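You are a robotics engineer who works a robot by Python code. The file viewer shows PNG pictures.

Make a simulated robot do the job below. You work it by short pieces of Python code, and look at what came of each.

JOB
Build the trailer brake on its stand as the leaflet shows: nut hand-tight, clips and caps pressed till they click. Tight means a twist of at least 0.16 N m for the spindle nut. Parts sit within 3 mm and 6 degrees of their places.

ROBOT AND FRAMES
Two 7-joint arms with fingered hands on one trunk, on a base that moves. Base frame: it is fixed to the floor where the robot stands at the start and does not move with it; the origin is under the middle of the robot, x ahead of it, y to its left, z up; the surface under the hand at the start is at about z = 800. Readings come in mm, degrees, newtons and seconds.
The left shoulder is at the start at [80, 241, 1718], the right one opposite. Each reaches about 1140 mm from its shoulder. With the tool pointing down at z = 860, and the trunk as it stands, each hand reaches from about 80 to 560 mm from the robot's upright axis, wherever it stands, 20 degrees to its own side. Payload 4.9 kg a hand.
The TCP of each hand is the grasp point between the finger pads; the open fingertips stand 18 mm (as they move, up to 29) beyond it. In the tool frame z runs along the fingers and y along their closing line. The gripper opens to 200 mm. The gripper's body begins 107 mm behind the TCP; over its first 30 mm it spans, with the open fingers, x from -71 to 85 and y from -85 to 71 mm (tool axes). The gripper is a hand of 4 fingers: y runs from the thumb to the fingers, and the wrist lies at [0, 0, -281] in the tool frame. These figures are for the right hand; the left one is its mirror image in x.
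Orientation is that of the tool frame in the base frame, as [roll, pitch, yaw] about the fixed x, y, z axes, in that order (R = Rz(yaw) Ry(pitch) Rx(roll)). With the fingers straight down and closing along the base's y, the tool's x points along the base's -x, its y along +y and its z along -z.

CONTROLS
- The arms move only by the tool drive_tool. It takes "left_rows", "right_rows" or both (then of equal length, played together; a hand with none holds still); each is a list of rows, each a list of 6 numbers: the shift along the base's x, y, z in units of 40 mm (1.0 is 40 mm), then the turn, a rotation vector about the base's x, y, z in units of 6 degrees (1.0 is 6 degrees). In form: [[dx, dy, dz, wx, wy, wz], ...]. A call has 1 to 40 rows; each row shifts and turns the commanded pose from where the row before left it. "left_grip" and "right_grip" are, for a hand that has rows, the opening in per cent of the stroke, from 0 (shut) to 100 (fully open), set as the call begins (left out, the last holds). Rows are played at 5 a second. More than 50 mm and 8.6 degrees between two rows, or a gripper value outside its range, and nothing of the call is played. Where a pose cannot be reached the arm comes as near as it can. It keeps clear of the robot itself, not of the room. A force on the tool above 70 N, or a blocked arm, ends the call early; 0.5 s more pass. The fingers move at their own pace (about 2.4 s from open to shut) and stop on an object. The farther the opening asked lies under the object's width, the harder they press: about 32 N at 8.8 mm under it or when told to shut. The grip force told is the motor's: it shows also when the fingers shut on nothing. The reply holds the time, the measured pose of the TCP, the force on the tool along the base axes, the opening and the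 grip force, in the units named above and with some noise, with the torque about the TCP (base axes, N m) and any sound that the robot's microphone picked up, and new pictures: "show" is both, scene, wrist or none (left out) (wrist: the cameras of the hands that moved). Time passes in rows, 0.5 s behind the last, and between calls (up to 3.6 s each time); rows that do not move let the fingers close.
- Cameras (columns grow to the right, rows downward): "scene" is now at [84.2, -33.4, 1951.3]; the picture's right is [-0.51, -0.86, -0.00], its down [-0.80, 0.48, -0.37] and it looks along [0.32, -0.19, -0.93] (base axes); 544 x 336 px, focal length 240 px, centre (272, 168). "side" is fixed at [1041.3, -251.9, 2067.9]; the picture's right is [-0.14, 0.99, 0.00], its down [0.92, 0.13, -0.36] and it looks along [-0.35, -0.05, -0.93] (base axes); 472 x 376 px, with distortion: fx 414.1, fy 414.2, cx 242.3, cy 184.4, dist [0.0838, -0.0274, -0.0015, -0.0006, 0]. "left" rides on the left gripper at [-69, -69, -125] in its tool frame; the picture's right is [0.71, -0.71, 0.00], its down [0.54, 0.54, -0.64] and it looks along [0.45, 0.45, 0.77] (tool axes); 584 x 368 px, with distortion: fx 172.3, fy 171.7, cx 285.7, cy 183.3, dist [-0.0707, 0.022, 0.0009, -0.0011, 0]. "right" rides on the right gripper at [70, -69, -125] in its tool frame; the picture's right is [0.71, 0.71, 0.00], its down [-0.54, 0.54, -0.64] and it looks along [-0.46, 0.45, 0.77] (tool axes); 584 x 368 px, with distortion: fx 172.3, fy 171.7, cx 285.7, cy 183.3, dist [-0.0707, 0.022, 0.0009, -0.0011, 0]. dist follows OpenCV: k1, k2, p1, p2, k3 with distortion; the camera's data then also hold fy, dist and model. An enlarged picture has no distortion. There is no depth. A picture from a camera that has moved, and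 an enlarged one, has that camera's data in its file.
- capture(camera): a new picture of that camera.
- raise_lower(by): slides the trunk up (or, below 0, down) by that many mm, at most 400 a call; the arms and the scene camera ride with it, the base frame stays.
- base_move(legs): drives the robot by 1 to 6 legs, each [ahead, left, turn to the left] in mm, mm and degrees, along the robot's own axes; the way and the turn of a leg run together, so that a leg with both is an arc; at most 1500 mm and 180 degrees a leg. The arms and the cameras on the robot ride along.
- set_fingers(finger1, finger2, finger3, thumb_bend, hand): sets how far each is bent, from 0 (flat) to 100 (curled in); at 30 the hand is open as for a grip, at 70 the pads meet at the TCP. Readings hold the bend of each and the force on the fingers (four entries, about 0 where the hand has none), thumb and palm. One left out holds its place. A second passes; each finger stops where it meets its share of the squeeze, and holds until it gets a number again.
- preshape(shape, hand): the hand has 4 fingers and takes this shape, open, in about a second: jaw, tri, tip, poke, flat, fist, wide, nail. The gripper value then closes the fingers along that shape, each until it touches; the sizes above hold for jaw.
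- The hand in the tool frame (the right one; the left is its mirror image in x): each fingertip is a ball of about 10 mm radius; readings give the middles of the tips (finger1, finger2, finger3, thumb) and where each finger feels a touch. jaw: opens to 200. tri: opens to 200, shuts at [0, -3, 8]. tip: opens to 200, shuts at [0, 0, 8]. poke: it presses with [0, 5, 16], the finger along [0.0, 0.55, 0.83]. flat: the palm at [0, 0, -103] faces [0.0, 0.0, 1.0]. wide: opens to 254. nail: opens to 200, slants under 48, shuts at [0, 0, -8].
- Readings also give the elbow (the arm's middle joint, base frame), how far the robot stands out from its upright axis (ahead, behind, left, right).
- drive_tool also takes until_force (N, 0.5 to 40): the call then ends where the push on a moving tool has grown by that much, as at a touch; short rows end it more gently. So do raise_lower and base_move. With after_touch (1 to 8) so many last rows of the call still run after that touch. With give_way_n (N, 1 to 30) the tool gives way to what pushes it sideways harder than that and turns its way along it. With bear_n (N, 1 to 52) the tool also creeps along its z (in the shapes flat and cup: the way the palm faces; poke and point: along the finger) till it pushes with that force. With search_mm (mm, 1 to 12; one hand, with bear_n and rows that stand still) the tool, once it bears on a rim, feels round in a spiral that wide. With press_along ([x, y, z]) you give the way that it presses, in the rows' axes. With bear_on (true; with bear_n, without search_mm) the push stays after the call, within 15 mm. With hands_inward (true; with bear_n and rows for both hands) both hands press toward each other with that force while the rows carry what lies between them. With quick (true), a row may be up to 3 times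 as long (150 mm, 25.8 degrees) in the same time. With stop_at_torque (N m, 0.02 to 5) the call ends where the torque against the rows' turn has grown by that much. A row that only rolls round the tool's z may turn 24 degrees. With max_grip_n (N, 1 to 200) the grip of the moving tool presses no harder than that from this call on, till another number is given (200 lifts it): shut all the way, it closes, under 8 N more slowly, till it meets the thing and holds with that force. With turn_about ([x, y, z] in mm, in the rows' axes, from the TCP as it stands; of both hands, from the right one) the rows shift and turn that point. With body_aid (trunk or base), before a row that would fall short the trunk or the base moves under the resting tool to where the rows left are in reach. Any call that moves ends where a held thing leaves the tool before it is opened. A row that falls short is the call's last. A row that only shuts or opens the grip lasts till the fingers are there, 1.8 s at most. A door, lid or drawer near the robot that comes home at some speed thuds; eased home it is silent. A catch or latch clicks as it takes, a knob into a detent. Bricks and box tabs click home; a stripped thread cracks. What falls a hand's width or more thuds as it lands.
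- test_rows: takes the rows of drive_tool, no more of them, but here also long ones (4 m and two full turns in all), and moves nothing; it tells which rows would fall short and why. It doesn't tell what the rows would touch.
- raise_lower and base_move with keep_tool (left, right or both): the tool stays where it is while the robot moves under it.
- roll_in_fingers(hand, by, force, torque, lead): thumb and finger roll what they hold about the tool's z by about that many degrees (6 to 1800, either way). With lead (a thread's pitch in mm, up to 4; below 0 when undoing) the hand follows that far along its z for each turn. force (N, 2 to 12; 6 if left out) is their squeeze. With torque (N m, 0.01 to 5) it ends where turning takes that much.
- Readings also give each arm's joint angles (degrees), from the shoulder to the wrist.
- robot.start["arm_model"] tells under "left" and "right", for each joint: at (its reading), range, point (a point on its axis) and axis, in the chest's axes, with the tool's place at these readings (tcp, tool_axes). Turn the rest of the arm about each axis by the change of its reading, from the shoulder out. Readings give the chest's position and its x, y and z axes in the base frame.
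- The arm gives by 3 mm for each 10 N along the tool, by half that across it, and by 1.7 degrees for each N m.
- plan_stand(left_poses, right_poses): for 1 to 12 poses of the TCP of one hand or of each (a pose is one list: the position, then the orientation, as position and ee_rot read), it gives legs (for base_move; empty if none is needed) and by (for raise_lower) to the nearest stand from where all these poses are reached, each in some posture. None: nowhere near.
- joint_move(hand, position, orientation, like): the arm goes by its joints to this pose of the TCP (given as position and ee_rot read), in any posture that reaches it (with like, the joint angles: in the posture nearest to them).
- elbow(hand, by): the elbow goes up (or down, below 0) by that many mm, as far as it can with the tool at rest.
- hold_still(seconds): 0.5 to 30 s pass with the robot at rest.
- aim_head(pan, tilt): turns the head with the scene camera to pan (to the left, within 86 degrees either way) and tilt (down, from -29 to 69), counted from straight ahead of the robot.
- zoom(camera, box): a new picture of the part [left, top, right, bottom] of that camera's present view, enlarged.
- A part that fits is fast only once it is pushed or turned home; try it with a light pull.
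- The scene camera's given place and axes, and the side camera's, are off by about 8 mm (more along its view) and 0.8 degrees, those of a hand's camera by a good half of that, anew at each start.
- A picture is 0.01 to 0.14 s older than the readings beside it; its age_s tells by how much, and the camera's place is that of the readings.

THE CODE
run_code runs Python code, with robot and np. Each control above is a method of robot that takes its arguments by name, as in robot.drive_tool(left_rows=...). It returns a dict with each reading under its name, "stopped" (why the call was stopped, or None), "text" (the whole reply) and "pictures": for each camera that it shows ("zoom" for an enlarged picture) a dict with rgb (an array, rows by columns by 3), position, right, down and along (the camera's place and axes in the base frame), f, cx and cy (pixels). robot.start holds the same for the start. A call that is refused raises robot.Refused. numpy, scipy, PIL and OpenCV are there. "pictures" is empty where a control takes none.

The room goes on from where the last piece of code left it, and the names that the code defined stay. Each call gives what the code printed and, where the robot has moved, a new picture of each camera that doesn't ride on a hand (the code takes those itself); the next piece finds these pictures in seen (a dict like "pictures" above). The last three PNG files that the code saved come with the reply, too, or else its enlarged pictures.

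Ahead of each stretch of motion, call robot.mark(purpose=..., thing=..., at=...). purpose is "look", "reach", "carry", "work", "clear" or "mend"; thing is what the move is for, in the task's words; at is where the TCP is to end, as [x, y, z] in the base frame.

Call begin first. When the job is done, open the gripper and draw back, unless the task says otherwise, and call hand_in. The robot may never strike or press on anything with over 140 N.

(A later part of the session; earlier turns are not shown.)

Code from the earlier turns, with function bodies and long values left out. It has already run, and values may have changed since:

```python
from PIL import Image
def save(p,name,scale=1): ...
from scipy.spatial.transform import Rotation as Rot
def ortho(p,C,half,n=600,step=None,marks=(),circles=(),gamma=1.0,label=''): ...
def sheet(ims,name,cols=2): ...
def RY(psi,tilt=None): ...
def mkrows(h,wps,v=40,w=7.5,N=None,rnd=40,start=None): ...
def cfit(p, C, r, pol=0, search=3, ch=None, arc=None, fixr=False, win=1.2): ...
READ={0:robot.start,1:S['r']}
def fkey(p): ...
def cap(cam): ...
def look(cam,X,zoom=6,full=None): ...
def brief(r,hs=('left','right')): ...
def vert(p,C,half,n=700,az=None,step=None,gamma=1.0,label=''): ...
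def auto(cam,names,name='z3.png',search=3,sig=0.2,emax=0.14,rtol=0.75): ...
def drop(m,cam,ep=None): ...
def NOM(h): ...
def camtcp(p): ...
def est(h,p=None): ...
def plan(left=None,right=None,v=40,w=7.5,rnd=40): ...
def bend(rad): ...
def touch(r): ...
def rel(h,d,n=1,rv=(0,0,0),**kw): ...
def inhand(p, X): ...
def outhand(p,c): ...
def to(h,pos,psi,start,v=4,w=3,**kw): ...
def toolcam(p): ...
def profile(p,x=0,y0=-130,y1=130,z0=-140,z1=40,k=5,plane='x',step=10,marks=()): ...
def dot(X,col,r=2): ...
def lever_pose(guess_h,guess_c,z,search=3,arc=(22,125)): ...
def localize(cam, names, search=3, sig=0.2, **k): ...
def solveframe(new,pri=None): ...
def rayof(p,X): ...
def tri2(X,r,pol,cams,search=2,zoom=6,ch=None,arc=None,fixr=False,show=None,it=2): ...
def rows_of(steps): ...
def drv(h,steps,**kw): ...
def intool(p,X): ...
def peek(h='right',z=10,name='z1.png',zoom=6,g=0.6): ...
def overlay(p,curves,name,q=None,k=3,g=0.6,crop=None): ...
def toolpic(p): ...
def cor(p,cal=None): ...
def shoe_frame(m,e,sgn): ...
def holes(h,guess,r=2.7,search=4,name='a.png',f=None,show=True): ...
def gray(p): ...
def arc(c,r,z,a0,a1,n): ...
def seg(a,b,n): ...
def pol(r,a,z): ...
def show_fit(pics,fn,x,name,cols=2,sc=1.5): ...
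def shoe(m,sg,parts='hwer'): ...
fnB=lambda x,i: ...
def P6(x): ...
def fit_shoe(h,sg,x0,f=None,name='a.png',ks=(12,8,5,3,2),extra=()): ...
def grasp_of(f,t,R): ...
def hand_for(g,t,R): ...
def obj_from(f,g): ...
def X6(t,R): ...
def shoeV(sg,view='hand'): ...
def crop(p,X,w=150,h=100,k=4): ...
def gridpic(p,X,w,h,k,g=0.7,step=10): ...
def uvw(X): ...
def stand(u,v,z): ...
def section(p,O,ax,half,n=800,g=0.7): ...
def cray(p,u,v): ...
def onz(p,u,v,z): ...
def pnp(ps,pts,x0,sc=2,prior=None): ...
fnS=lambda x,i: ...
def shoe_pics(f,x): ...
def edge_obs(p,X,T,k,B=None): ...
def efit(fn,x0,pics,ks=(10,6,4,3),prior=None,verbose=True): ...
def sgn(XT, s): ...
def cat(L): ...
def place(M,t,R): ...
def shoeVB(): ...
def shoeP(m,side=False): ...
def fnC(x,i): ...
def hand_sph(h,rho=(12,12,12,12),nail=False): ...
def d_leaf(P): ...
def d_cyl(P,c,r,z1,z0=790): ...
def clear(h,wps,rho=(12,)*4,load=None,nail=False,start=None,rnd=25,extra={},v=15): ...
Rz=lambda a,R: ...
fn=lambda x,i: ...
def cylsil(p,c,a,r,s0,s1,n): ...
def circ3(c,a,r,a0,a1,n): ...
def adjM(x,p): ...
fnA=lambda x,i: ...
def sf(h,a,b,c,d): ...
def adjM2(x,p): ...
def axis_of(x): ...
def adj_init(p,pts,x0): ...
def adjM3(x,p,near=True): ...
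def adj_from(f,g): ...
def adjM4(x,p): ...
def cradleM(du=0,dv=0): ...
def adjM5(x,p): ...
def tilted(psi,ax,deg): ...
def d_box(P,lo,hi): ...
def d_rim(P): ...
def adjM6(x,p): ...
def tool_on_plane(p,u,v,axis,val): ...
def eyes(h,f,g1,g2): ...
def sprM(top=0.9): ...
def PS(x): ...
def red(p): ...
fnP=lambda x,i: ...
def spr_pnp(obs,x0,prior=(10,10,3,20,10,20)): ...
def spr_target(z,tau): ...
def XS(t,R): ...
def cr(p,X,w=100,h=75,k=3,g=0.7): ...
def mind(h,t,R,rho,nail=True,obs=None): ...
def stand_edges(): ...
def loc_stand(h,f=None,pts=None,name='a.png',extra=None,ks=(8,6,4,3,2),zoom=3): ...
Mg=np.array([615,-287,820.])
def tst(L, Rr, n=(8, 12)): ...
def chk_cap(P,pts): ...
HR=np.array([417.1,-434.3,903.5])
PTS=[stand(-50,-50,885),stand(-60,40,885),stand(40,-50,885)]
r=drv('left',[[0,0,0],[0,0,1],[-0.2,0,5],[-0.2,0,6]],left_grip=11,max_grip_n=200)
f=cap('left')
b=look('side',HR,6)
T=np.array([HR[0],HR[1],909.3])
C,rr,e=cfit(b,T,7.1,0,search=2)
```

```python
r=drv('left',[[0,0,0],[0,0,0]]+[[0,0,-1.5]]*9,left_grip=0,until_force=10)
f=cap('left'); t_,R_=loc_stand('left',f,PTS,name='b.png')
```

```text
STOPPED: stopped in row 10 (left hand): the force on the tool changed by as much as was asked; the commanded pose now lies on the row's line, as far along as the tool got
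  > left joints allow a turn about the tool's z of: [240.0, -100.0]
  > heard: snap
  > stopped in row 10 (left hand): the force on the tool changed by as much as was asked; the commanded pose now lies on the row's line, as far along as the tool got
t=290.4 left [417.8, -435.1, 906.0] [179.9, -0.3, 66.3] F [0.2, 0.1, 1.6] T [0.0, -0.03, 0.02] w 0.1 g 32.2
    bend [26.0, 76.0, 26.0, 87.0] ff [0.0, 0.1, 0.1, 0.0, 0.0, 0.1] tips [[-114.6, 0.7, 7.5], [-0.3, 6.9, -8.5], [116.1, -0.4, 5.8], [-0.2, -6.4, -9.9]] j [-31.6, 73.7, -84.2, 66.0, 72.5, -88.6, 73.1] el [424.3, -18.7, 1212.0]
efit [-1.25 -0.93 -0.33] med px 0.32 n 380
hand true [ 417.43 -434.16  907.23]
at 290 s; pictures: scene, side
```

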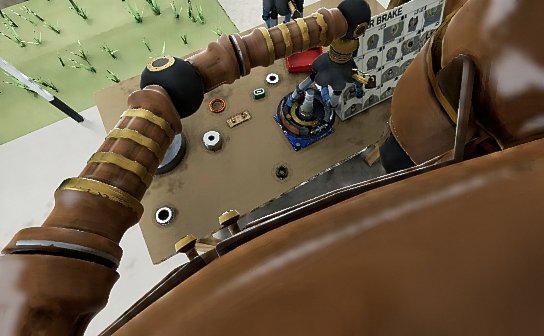

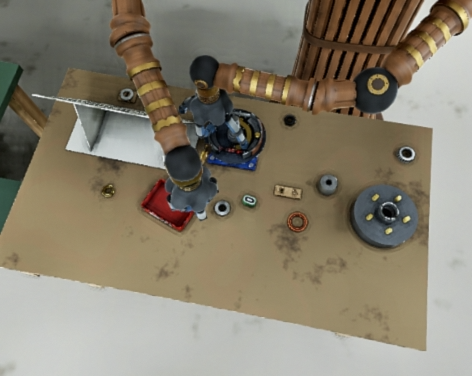

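```python
seenv=set()
for k,r in READ.items():
    for h in('left','right'):
        tp=r.get(h+'_fingertips')
        if tp is None: continue
        key=(r.get(h+'_shape'),round(tp[1][1]/3))
        if key not in seenv:
            seenv.add(key); print(k,h,r.get(h+'_shape'),r[h+'_grip_width'],tp[1],tp[3],r[h+'_finger forces'][:2],'z',r[h+'_position'][2])
SL=np.array([658,-128,808.7])
a=look('side',SL,6); b=look('scene',SL,6); fr=cap('right'); c=look('right',SL,6,fr); d=look('right',Mg,6,fr)
sheet([cr(a,SL,100,75,4),cr(b,SL,100,75,4),cr(c,SL,100,75,4),Image.fromarray(fr['rgb'])],'a.png')
```

```text
0 left jaw 200.0 [0.1, 110.2, 7.6] [0.3, -110.5, 7.6] [0.0, 0.1] z 1173.5
1 left jaw 50.0 [-0.5, 34.0, 7.7] [-0.1, -35.1, 8.7] [0.0, 0.0] z 998.4
3 right jaw 143.2 [0.0, 81.5, 9.5] [-0.1, -82.5, 7.9] [0.0, 0.1] z 1201.1
8 right fingers 75.4 [-0.3, 80.0, 8.2] [0.4, -67.3, 7.9] [0.0, 0.0] z 855.2
10 right fingers 64.4 [0.1, 70.1, 7.3] [-0.1, -56.8, 7.7] [0.0, 3.4] z 820.3
14 right fingers 71.4 [-0.2, 76.4, 8.5] [0.2, -65.5, 8.3] [0.0, 0.0] z 838.6
17 right fingers 53.4 [0.1, 78.2, 7.3] [0.2, -47.1, 8.8] [0.0, 12.9] z 819.9
18 right fingers 56.1 [-0.1, 53.2, 6.1] [-0.3, -51.0, 8.5] [0.0, 0.0] z 839.0
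20 right tip 190.6 [0.4, 108.8, 9.0] [-0.6, -109.2, 8.5] [0.1, 0.0] z 868.1
21 right tip 36.6 [0.0, 24.1, 8.7] [-1.0, -32.0, 7.5] [0.0, 0.0] z 828.8
22 right tip 13.6 [-0.5, 18.0, 6.0] [0.6, -6.9, 5.6] [0.1, 5.5] z 827.7
23 right tip 0.0 [0.3, 12.5, 8.4] [-0.1, -6.2, 8.4] [0.1, 1.1] z 827.3
24 right tip 58.1 [-0.3, 40.2, 9.5] [0.4, -39.7, 8.4] [0.0, 0.0] z 854.9
25 right jaw 190.1 [0.2, 107.9, 8.5] [0.9, -109.2, 7.6] [0.0, 0.0] z 854.9
26 right jaw 22.1 [0.1, 20.0, 8.0] [0.4, -21.4, 8.5] [0.0, 0.0] z 831.4
28 right jaw 6.7 [0.2, 11.1, 7.5] [0.8, -11.0, 7.5] [22.0, 22.4] z 829.2
32 right jaw 17.4 [0.1, 17.3, 6.8] [0.1, -15.2, 7.3] [0.1, 0.0] z 897.7
34 right fingers 12.9 [-0.1, 20.4, 8.2] [-0.1, -19.2, 8.1] [0.0, 0.1] z 849.8
42 right jaw 11.4 [0.2, 13.8, 6.7] [-0.3, -13.7, 6.4] [4.6, 5.4] z 819.4
44 right jaw 80.6 [0.0, 49.1, 8.3] [-0.5, -50.5, 7.4] [0.0, 0.0] z 906.2
45 right nail 189.3 [-0.1, 109.6, 8.2] [1.1, -108.6, 7.3] [0.0, 0.0] z 906.3
46 right nail 27.6 [-0.5, 22.5, -7.3] [-0.1, -25.6, -8.2] [0.1, 0.1] z 830.1
48 right nail 24.1 [-0.2, 20.6, -8.6] [0.6, -22.2, -8.0] [0.0, 0.6] z 802.0
49 right nail 11.1 [0.1, 16.3, -7.7] [-0.3, -13.6, -8.2] [3.7, 3.7] z 802.2
55 right nail 18.5 [-0.1, 18.4, -8.6] [-0.3, -19.0, -8.6] [0.1, 0.0] z 947.1
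57 left jaw 39.5 [0.5, 30.1, 7.4] [0.7, -30.5, 8.3] [0.1, 0.0] z 861.8
59 left jaw 13.8 [2.2, 10.1, 6.0] [0.2, -13.2, 5.1] [38.6, 33.3] z 834.1
64 left jaw 27.0 [-0.2, 23.1, 7.5] [0.0, -23.1, 8.0] [0.1, 0.0] z 1042.4
74 left fingers 43.5 [0.1, 24.3, 7.9] [-0.4, -25.0, 8.2] [0.0, 0.0] z 857.0
76 left fingers 42.1 [-0.1, 18.9, 8.1] [0.7, -16.1, 8.0] [0.0, 0.0] z 826.6
81 left fingers 58.6 [0.5, 16.3, 9.9] [0.1, -11.0, 9.4] [0.1, 0.0] z 930.5
89 left tip 12.5 [0.3, 15.7, 7.7] [0.2, -16.1, 7.0] [0.0, 0.2] z 893.3
91 left nail 188.6 [0.1, 106.7, 10.1] [0.0, -105.1, 9.4] [0.0, 0.1] z 1004.9
96 left nail 8.5 [-0.3, 12.5, -9.2] [-0.8, -12.3, -8.2] [1.4, 2.3] z 800.6
129 left nail 0.1 [0.2, 7.5, -9.8] [-0.5, -4.4, -9.8] [0.1, 0.0] z 906.4
at 290 s; pictures: a.png
```

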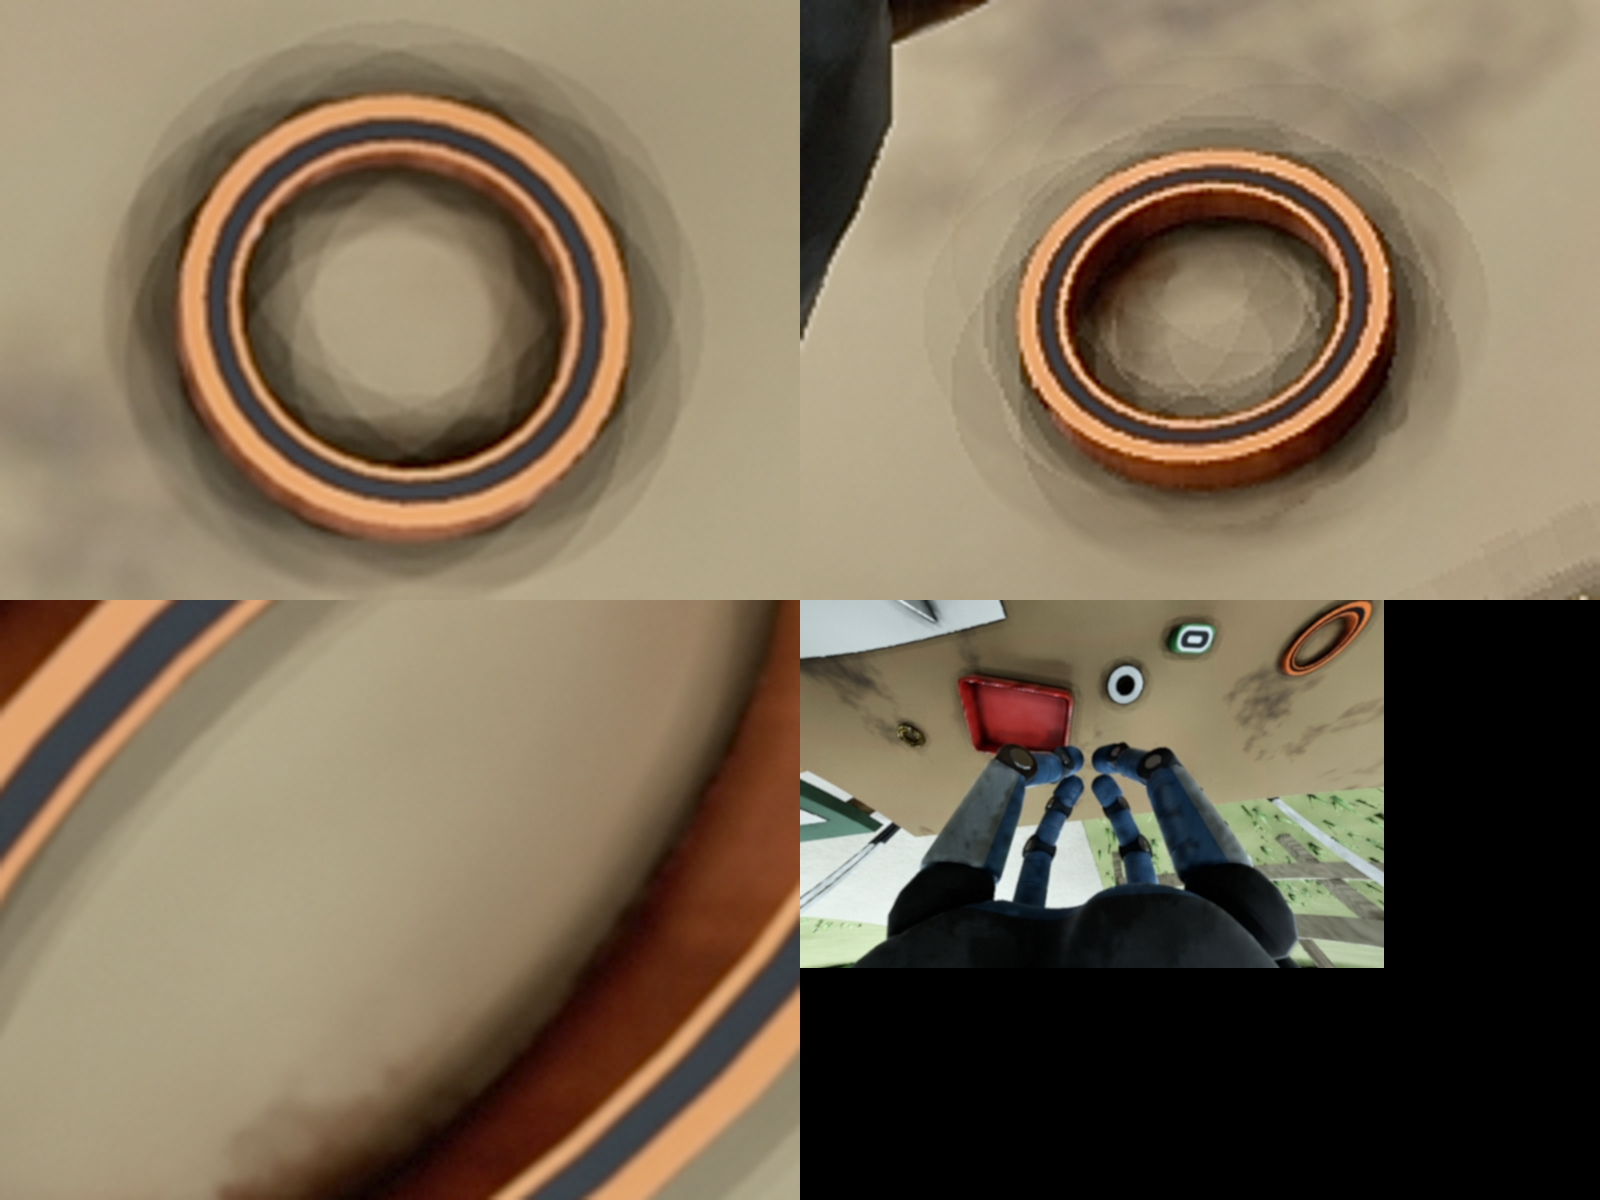

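```python
show=[]
X=tri2([658,-128,808.7],24.5,0,['side','scene'],search=3,show=show)
print(X)
a=look('side',SL,6); b=look('scene',SL,6)
sheet([ortho(a,X,36,800,circles=[(X,30),(X,22),(np.array([X[0],X[1],800.7]),30),(np.array([X[0],X[1],800.7]),22)]),ortho(b,X,36,800,circles=[(X,30),(X,22),(np.array([X[0],X[1],800.7]),30),(np.array([X[0],X[1],800.7]),22)])],'a.png')
def rrect(L,W,r,z,n=6):
    out=[]
    a=L/2-r; b=W/2-r
    for (sx,sy,a0) in ((1,1,0),(-1,1,90),(-1,-1,180),(1,-1,270)):
        out.append(arc([sx*a,sy*b],r,z,a0+8,a0+82,4))
    out+= [seg([a,W/2,z],[-a,W/2,z],n),seg([-a,-W/2,z],[a,-W/2,z],n)]
    if b>1: out+=[seg([L/2,-b,z],[L/2,b,z],3),seg([-L/2,b,z],[-L/2,-b,z],3)]
    return out
def magmodel(q):
    # top pattern: dark ring outer (L1,W1,r1) and inner light bar (L2,W2,r2)
    L1,W1,r1,L2,W2,r2=q
    return cat([sgn(e,1) for e in rrect(L1,W1,r1,0)]+[sgn(e,-1) for e in rrect(L2,W2,r2,0)])
def rr_fixed(L,W,r,z,n=6):
    out=[]; a=L/2-r; b=W/2-r
    for (sx,sy,a0) in ((1,1,0),(-1,1,90),(-1,-1,180),(1,-1,270)): out.append(arc([sx*a,sy*b],r,z,a0+8,a0+90,4))
    out+= [seg([a,W/2,z],[-a,W/2,z],n),seg([-a,-W/2,z],[a,-W/2,z],n)]
    return out
def magmodel(q):
    L1,W1,r1,L2,W2,r2=q
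    return cat([sgn(e,1) for e in rr_fixed(L1,W1,r1,0)]+[sgn(e,-1) for e in rr_fixed(L2,W2,r2,0)])
ps=[look('side',Mg,6),look('scene',Mg,6)]
fn=lambda x,i:place(magmodel(x[4:]),np.array(x[:3]),Rot.from_euler('z',x[3],degrees=True))
xm=efit(fn,[614.8,-286.8,826.5,77,31.5,17,7.5,16.5,6.5,2.8],ps,ks=(5,4,3,2),prior=[5,5,5,10,2,2,1,2,2,1])
show_fit(ps,fn,xm,'b.png',sc=2)
```

```text
tri [ 656.58 -126.82  808.06] miss [0.61 0.61] [('side', np.float64(24.18), 0.37), ('scene', np.float64(24.21), 0.34)]
[ 656.58 -126.82  808.06]
efit [ 615.21 -287.06  826.07   76.01   31.88   15.72    7.22   16.23    6.07    2.73] med px 0.06 n 122
at 290 s; pictures: a.png
```

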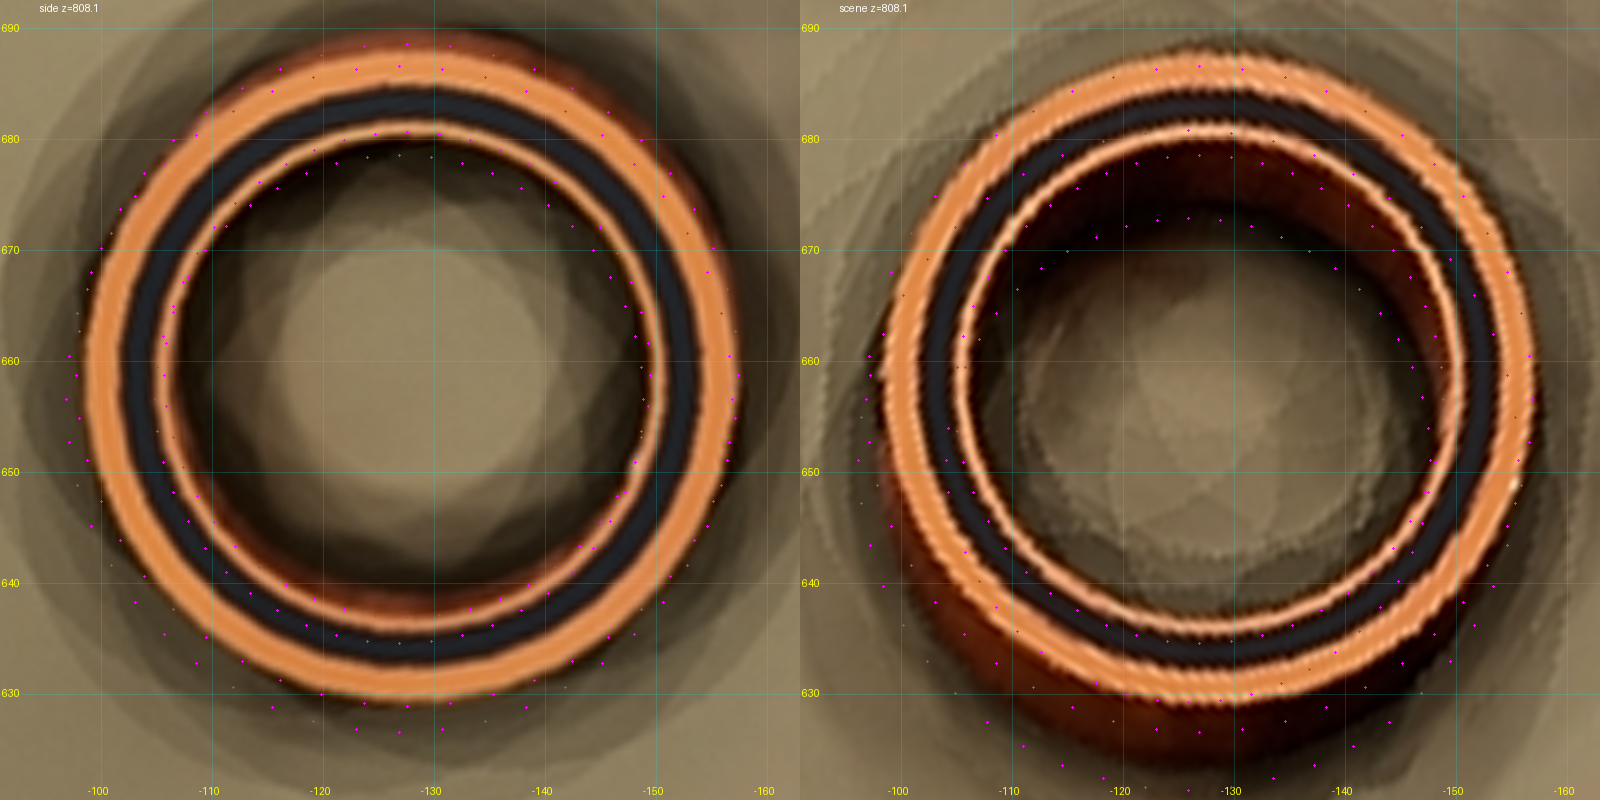

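```python
def both(L,Rr,dl=0,dr=0,vl=38,vr=30,rl=30,rr_=25,w=7.5,sl=None,sr=None):
    A=[[0]*6]*dl+mkrows('left',L,vl,w,rnd=rl,start=sl or est('left')); B=[[0]*6]*dr+mkrows('right',Rr,vr,w,rnd=rr_,start=sr or est('right'))
    N=max(len(A),len(B)); print('rows',len(A),len(B))
    return dict(left_rows=A+[[0]*6]*(N-len(A)),right_rows=B+[[0]*6]*(N-len(B)))
def gap(a):
    tl,Rl=est('left'); tr,Rr=est('right'); out=[]
    for x,y in zip(a['left_rows'],a['right_rows']):
        tl=tl+40*np.array(x[:3]); tr=tr+40*np.array(y[:3]); out.append(int(np.linalg.norm((tl-tr)[:2])))
    print('gap',out)
MG=np.array([615.2,-287.1,826.1])
L=[([417.4,-434.2,1000],66),([432,-415,1020],65),([520,-240,1020],58),([585,-25,965],43)]
Rw=[([640,-335,925],121),([MG[0],MG[1],880],121),([MG[0],MG[1],850],121)]
a=both(L,Rw,dr=12); gap(a); print(robot.test_rows(**a)['text'])
clear('left',L,rho=(116,8,116,8),nail=True,rnd=30)
f=cap('left')
p1=look('left',[385,-560,860],3,f); p2=look('left',[380,-660,860],3,f)
sheet([Image.fromarray(x['rgb']).rotate(180).resize((1168,736)) for x in (p1,p2)],'a.png',1)
```

```text
rows 17 22
gap [274, 274, 273, 266, 251, 242, 239, 241, 249, 263, 285, 309, 329, 340, 344, 339, 322, 300, 280, 264, 263, 263]
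every row is in reach
left fingertips at the last pose, as now bent (base frame): [[501.0, -103.0, 959.0], [590.0, -30.0, 975.0], [670.0, 54.0, 960.0], [582.0, -21.0, 976.0]]
right fingertips at the last pose, as now bent (base frame): [[606.0, -272.0, 842.0], [631.0, -278.0, 842.0], [625.0, -304.0, 842.0], [599.0, -298.0, 842.0]]
('hand', 'leaf') 23.0 tcp [ 417. -435.  906.] pt [  0.  58. -85.]
('hand', 'spindle') 1.8 tcp [ 417. -435.  906.] pt [ 79.   0. -79.]
('hand', 'shoes') 3.0 tcp [ 417. -435.  906.] pt [ 0.  8. -8.]
('hand', 'pins') 1.3 tcp [ 417. -435.  906.] pt [ 0.  8. -8.]
at 290 s; pictures: scene, side, a.png
```

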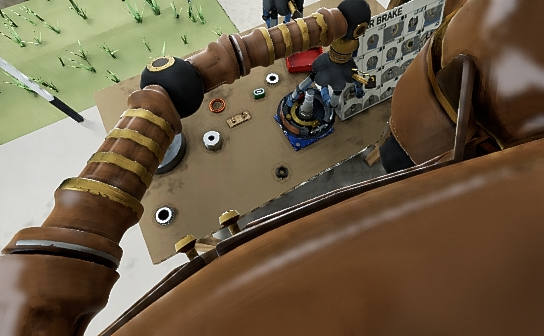

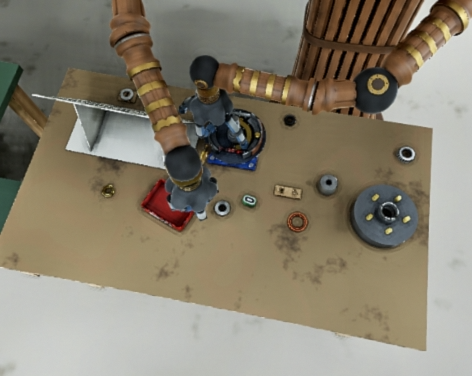

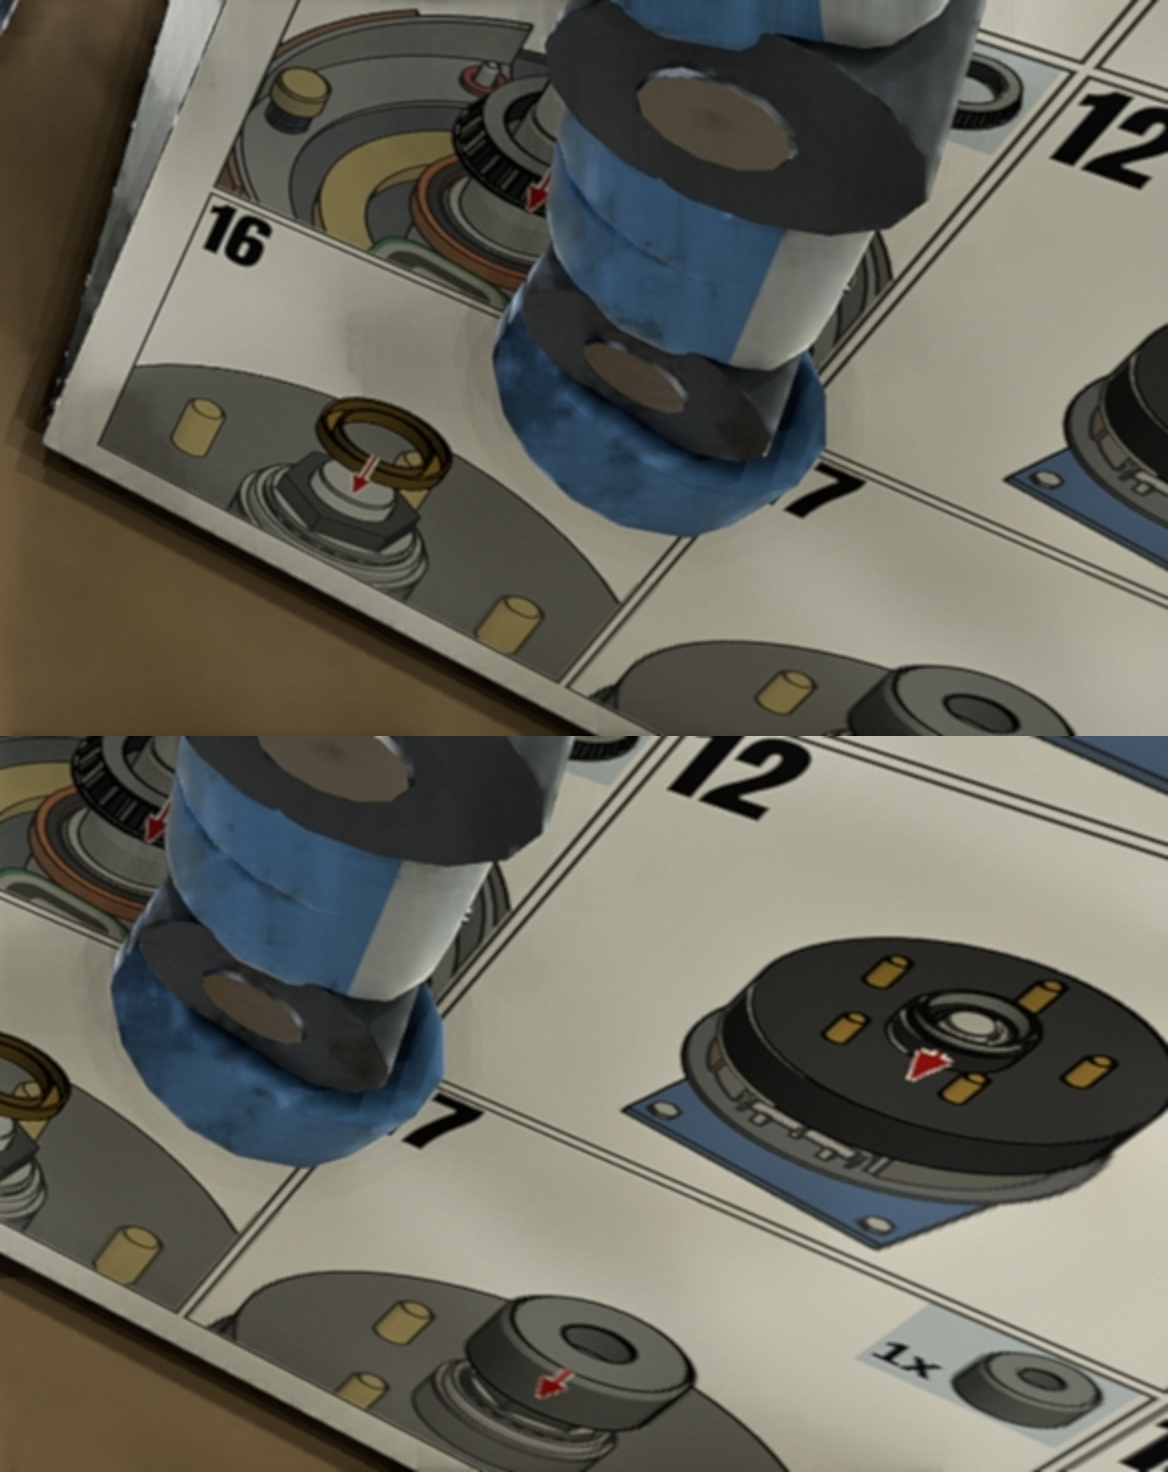

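```python
robot.mark(purpose='reach',thing='green magnet (right hand); left hand draws back toward the seal',at=[615.2,-287.1,826])
r=brief(robot.drive_tool(**a,right_grip=28))
f=cap('right'); t,R=camtcp(f); print(t)
pm=look('right',MG,6,f)
QM=xm[4:].copy()
fn=lambda x,i:place(magmodel(QM),np.array(x[:3]),Rot.from_euler('z',x[3],degrees=True))
xr=efit(fn,[615.2,-287.1,826.1,76],[pm],ks=(20,12,6,3),prior=[5,5,1,10]); show_fit([pm],fn,xr,'a.png',cols=1,sc=2)
print('off',xr[:3]-t, R.as_euler('xyz',degrees=True))
b=look('side',HR,6);c=look('scene',HR,6); T=np.array([417.1,-434.3,906.9])
sheet([ortho(b,T,14,400,circles=[(T,7.1)]),ortho(c,T,14,400,circles=[(T,7.1)])],'b.png')
```

```text
> left joints allow a turn about the tool's z of: [210.0, -140.0]
  > right joints allow a turn about the tool's z of: [150.0, -190.0]
t=295.3 left [588.3, -24.2, 966.1] [-179.7, 0.3, 42.9] F [0.1, 0.0, -0.9] T [-0.01, -0.02, -0.02] w 0.1 g 31.8
    bend [26.0, 76.0, 26.0, 87.0] ff [0.0, 0.0, 0.0, 0.1, 0.1, 0.1] tips [[-114.6, 0.7, 7.5], [-0.3, 6.9, -8.5], [116.1, -0.4, 5.8], [-0.2, -6.4, -9.9]] j [23.9, 74.5, -88.4, 107.1, 75.8, -96.0, 35.1] el [487.6, 375.7, 1215.5]
t=295.3 right [615.9, -289.7, 850.5] [-179.9, 0.2, 121.0] F [0.1, -0.4, 0.1] T [0.0, -0.02, 0.01] w 56.7 g 0.1
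    bend [59.0, 59.0, 59.0, 58.0] ff [0.0, 0.0, 0.0, 0.1, 0.0, 0.0] tips [[37.9, 0.5, 7.4], [0.5, 37.8, 7.9], [-38.3, -0.3, 8.1], [-0.1, -37.8, 7.6]] j [51.8, 92.4, -119.1, 108.1, 82.5, -61.7, 26.6] el [386.6, -569.0, 1334.0]
[ 616.32 -287.93  850.16]
efit [ 615.84 -285.87  825.82   76.01] med px 0.08 n 60
off [ -0.48   2.06 -24.34] [-179.92    0.13  121.06]
at 295 s; pictures: scene, side, a.png, b.png
```

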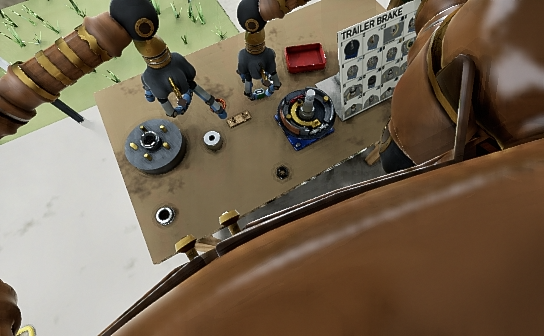

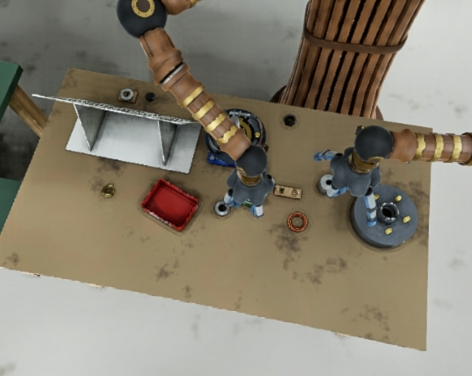

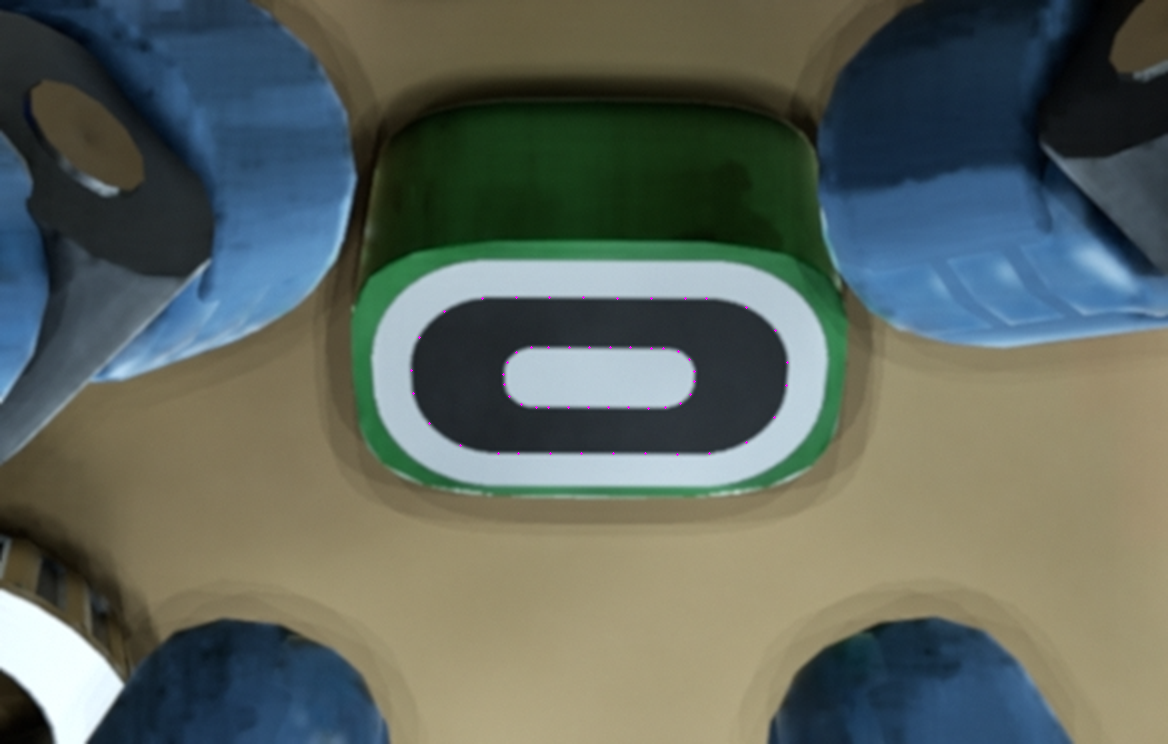

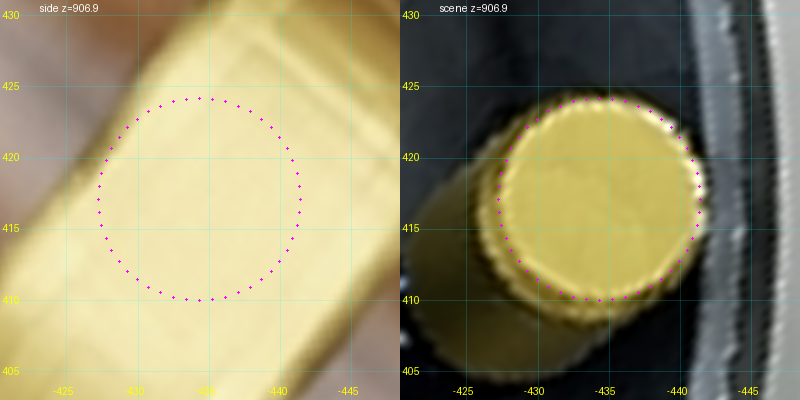

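```python
r=drv('right',[[-0.3,1.2,-7],[-0.2,0.8,-8],[0,0,-5],[0,0,-1.7]])
r=drv('right',[[0,0,0]]*3,right_grip=0,max_grip_n=10)
f=cap('right'); t,R=camtcp(f); print(t)
pm=look('right',MG,6,f)
fn6=lambda x,i:place(magmodel(QM),*P6(x))
xr=efit(fn6,[t[0],t[1],t[2]-2.5,0,0,76],[pm],ks=(20,12,6,3),prior=[5,5,2,3,3,10]); show_fit([pm],fn6,xr,'a.png',cols=1,sc=2)
print('off',xr[:3]-t, R.as_euler('xyz',degrees=True))
```

```text
> right joints allow a turn about the tool's z of: [150.0, -200.0]
t=296.4 right [615.8, -287.0, 827.3] [-179.9, 0.2, 121.0] F [-0.4, -0.6, -0.1] T [0.01, -0.01, -0.01] w 56.7 g 0.0
    bend [59.0, 59.0, 59.0, 58.0] ff [0.0, 0.0, 0.0, 0.0, 0.1, 0.0] tips [[37.9, 0.5, 7.4], [0.5, 37.8, 7.9], [-38.3, -0.3, 8.1], [-0.1, -37.8, 7.6]] j [51.1, 90.3, -120.3, 106.6, 80.6, -61.1, 26.9] el [388.4, -566.5, 1314.8]
  > right joints allow a turn about the tool's z of: [150.0, -200.0]
t=298.2 right [615.6, -286.9, 826.9] [-179.9, 0.2, 121.0] F [-0.5, -0.3, -0.6] T [0.0, -0.02, -0.03] w 34.4 g 10.4
    bend [64.0, 64.0, 64.0, 63.0] ff [8.2, 8.6, 8.4, 0.0, 8.6, 0.0] tips [[25.0, 0.4, 8.7], [0.2, 24.5, 7.4], [-25.8, -0.5, 7.1], [0.2, -25.6, 6.9]] j [51.1, 90.3, -120.4, 106.7, 80.5, -61.1, 27.0] el [388.4, -566.5, 1314.8]
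right_touch: [[17.8, 0.8, 8.0], [1.4, 17.0, 8.2], [-19.3, -2.3, 7.8], [-2.1, -19.1, 6.8]]
[ 616.12 -285.27  828.13]
efit [ 615.47 -286.08  826.95    0.04    0.19   76.49] med px 0.07 n 62
off [-0.65 -0.81 -1.18] [-179.93    0.1   121.12]
at 298 s; pictures: scene, side, a.png
```

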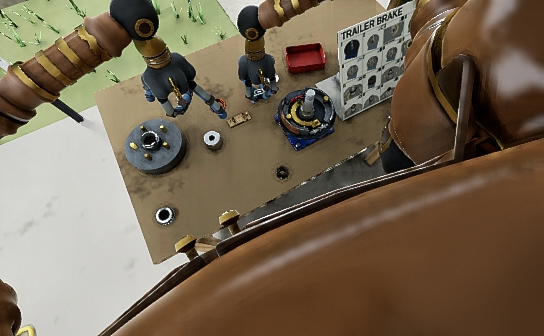

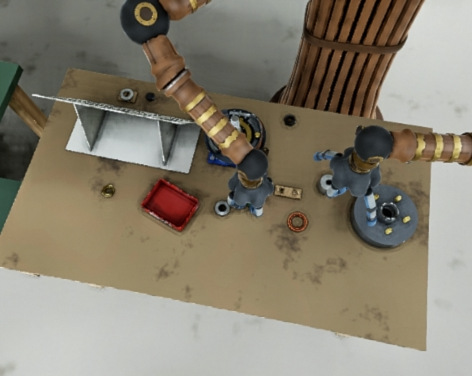

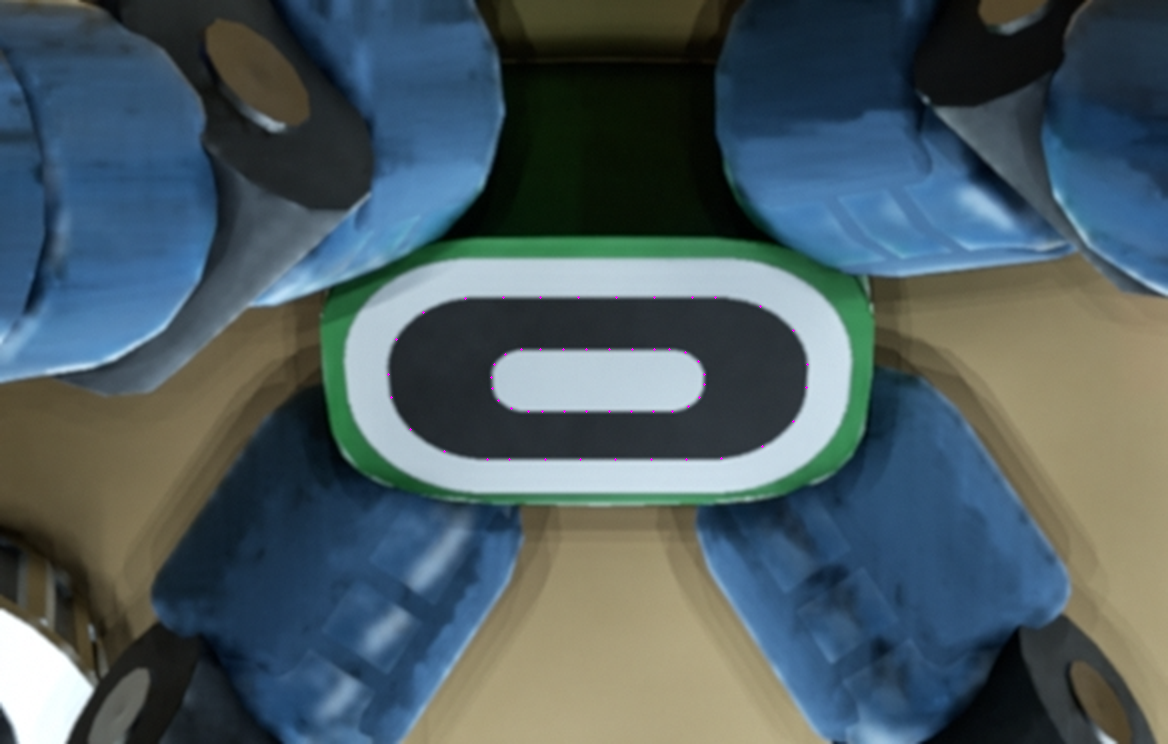

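```python
TB=stand(-53.5,-0.5,895.7); print(TB)
a=look('side',TB,6); b=look('scene',TB,6)
sheet([cr(a,TB,100,75,4),cr(b,TB,100,75,4),ortho(a,TB,22,700),ortho(b,TB,22,700)],'a.png')
def boxsph(L,W,z0,z1,yaw,r=4):
    P=[[x,y,z,r] for x in np.linspace(-L/2+r,L/2-r,6) for y in np.linspace(-W/2+r,W/2-r,4) for z in np.linspace(z0+r,z1-r,3)]
    P=np.array(P); P[:,:3]=Rot.from_euler('z',yaw,degrees=True).apply(P[:,:3]); return P
ld=boxsph(42,26,1.2,26.6,45)
Rw=[([616,-286,880],121),([570,-300,980],124),([470,-330,1025],129),([385,-355,1025],132.7),([366.6,-360.7,995],132.7),([366.6,-360.7,938],132.7)]
clear('right',Rw,rho=(25.5,)*4,load=ld,rnd=25)
print(mind('right',np.array([366.6,-360.7,904.3]),RY(132.7),(25.5,)*4,nail=False),mind('right',np.array([366.6,-360.7,905]),RY(132.7),(29.5,)*4,nail=False))
```

```text
[ 366.6 -360.7  895.7]
('hand', 'leaf') 84.0 tcp [ 367. -361.  938.] pt [-65.   0. -50.]
('hand', 'spindle') 12.5 tcp [ 367. -361.  938.] pt [ 0. 26.  8.]
('hand', 'shoes') 24.1 tcp [ 367. -361.  938.] pt [  0. -26.   8.]
('hand', 'pins') 56.0 tcp [ 367. -361.  938.] pt [-28.   0.   3.]
('load', 'leaf') 118.0 tcp [ 367. -361.  938.] pt [-18.  -6.  23.]
('load', 'spindle') 16.7 tcp [ 396. -352. 1025.] pt [-14.  -1.  23.]
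('load', 'shoes') 24.1 tcp [ 367. -361.  938.] pt [ -6. -18.  23.]
('load', 'pins') 65.1 tcp [ 367. -361.  938.] pt [-18.  -6.  23.]
{'leaf': 77.3, 'spindle': 5.8, 'shoes': 6.3, 'pins': 37.7} {'leaf': 74.6, 'spindle': 5.2, 'shoes': 4.5, 'pins': 35.6}
at 298 s; pictures: a.png
```

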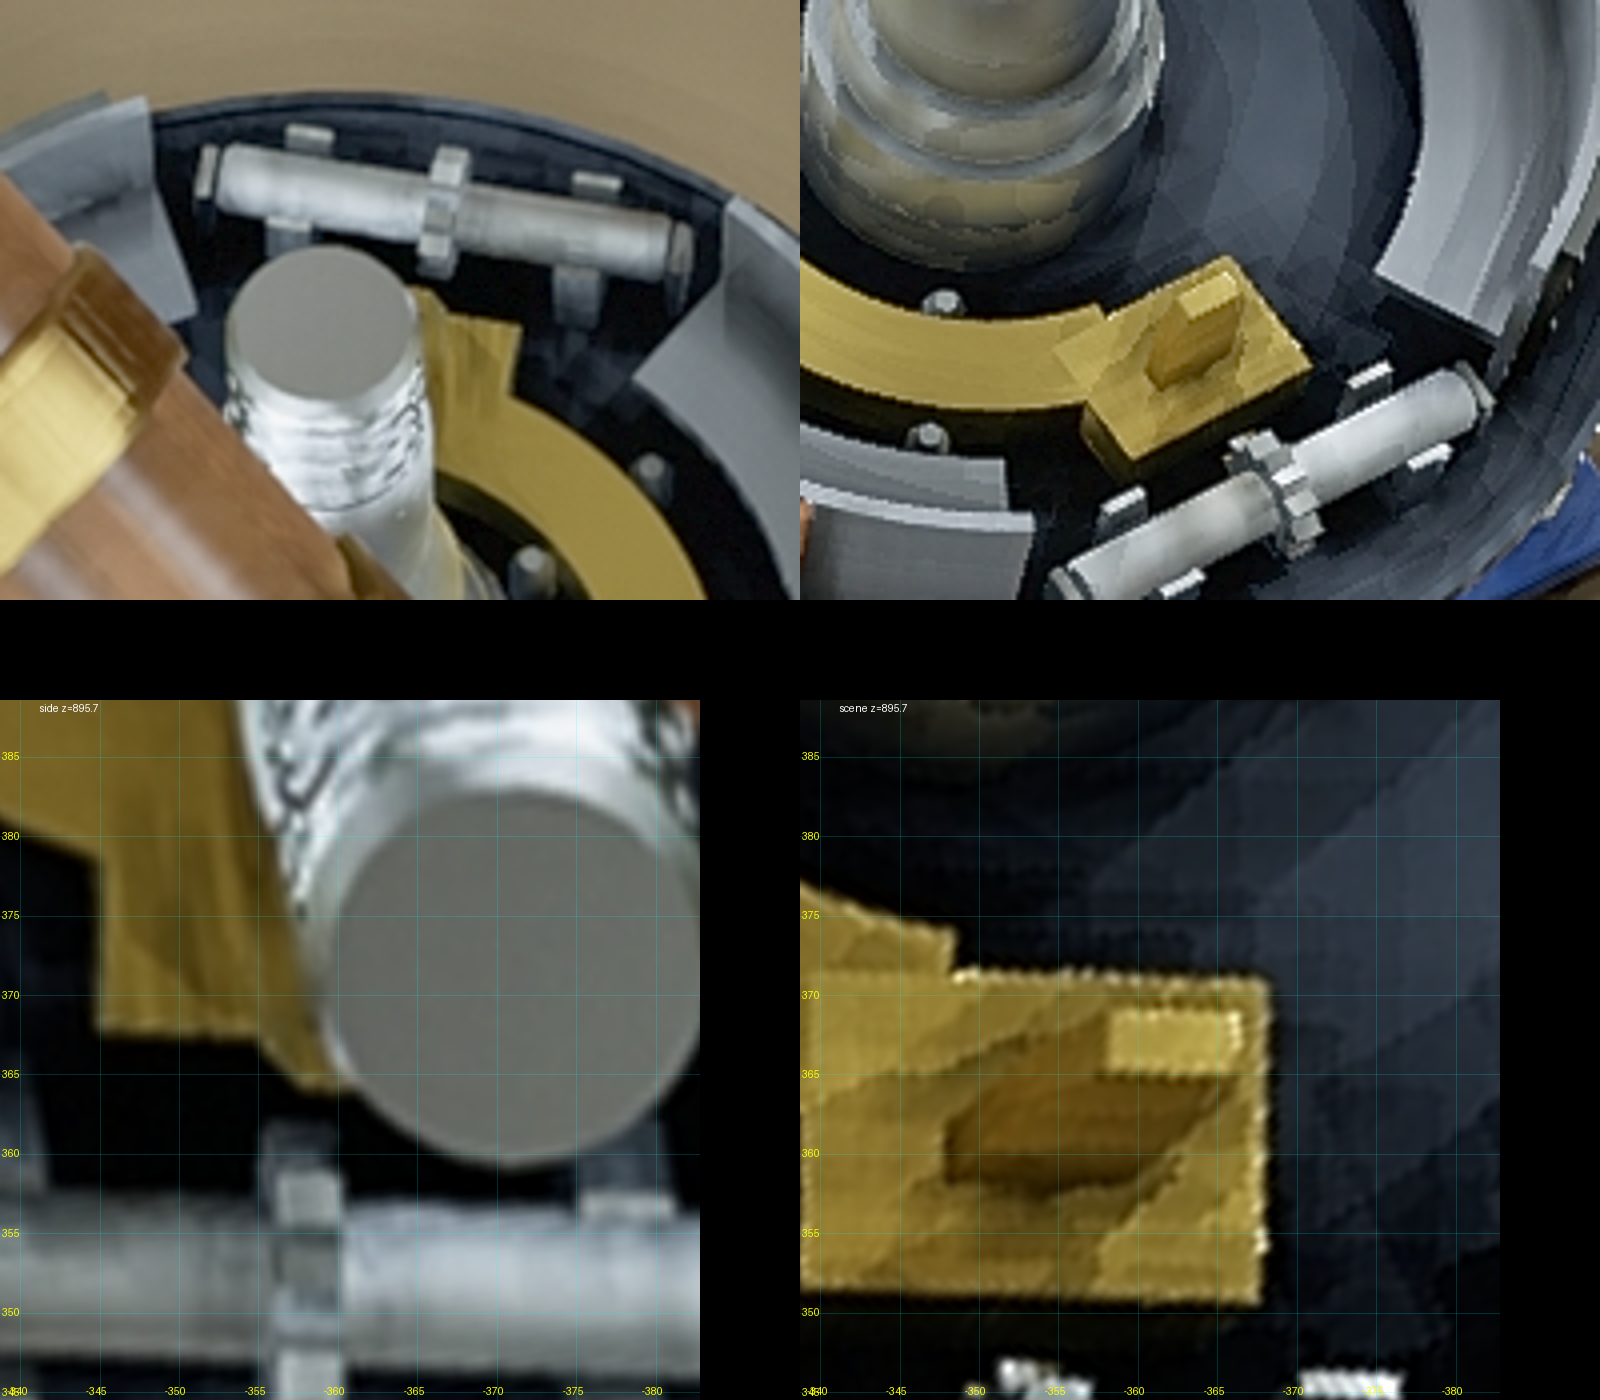

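```python
robot.mark(purpose='carry',thing='green magnet (right hand); left hand reaches for the orange seal',at=[367.3,-362,904.5])
r=brief(robot.preshape(shape='jaw',hand='left'),['left'])
SL=np.array([658.5,-128.0,808.7])
Rw=[([616,-286,880],121),([570,-300,980],124),([470,-330,1025],129),([385,-355,1025],132.7),([367.8,-361.3,995],132.7),([367.8,-361.3,940],132.7)]
L=[([635,-95,930],43),([SL[0],SL[1],880],43),([SL[0],SL[1],840],43)]
a=both(L,Rw,dl=9,vl=28,vr=30); gap(a); print(robot.test_rows(**a)['text'].split('\n')[0])
r=brief(robot.drive_tool(**a,left_grip=34)); touch(r)
f=cap('right'); t,R=camtcp(f); print(t)
pt=look('right',[367,-362,895],4,f); save(pt,'a.png',2)
```

```text
t=299.1 left [588.3, -24.2, 966.0] [-179.7, 0.3, 42.9] F [0.1, 0.6, 0.0] T [0.01, 0.01, 0.02] w 195.4 g 0.0
    bend [30.0, 33.0, 30.0, 32.0] ff [0.1, 0.0, 0.0, 0.0, 0.0, 0.0] tips [[-109.7, 0.2, 7.7], [0.2, 100.9, 10.9], [109.9, 0.7, 7.4], [0.2, -101.7, 11.5]] j [23.9, 74.5, -88.4, 107.1, 75.9, -96.0, 35.1] el [487.6, 375.7, 1215.5]
rows 19 18
gap [263, 262, 263, 265, 268, 272, 278, 289, 301, 312, 321, 330, 345, 362, 372, 373, 372, 372, 372]
right hand would fall short: row 15 (row 15: joint 4 at its end (1 is at the shoulder); short by 29.0 mm and 0.0 degrees; another posture of the arm reaches the last pose; with body_aid the robot looks for a place from which the rows are in reach)
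  > right hand out of reach, approached as far as the arm can: row 14 (row 14: joint 4 at its end (1 is at the shoulder); short by 7.0 mm and 0.0 degrees)
  > left joints allow a turn about the tool's z of: [200.0, -150.0]
  > right joints allow a turn about the tool's z of: [150.0, -190.0]
t=302.4 left [633.1, -95.6, 923.7] [-179.6, -0.2, 42.8] F [0.2, 0.0, -0.6] T [0.03, -0.02, 0.04] w 67.2 g 0.0
    bend [57.0, 57.0, 56.0, 57.0] ff [0.0, 0.0, 0.0, 0.0, 0.0, 0.0] tips [[-42.7, 0.7, 8.3], [-0.2, 42.9, 8.2], [44.3, -0.3, 8.2], [0.3, -42.5, 8.2]] j [13.4, 73.5, -89.1, 91.9, 73.4, -91.7, 31.0] el [506.1, 299.6, 1206.1]
t=302.4 right [385.7, -354.0, 1021.2] [-180.0, -0.4, 132.5] F [0.2, 0.0, -1.2] T [0.01, -0.04, 0.0] w 34.5 g 10.4
    bend [64.0, 64.0, 64.0, 63.0] ff [7.6, 9.7, 7.8, 0.0, 9.3, 0.1] tips [[24.9, -0.1, 6.4], [0.2, 24.5, 7.4], [-25.8, -0.5, 7.1], [0.0, -25.9, 7.7]] j [84.7, 107.7, -103.9, 146.9, 88.6, -67.6, 17.7] el [157.7, -663.0, 1459.2]
right_touch: [[17.4, 1.7, 7.2], [0.8, 17.1, 8.4], [-19.0, -3.1, 8.7], [-2.1, -20.2, 7.4]]
[ 386.51 -352.82 1021.24]
at 302 s; pictures: scene, side, a.png
```

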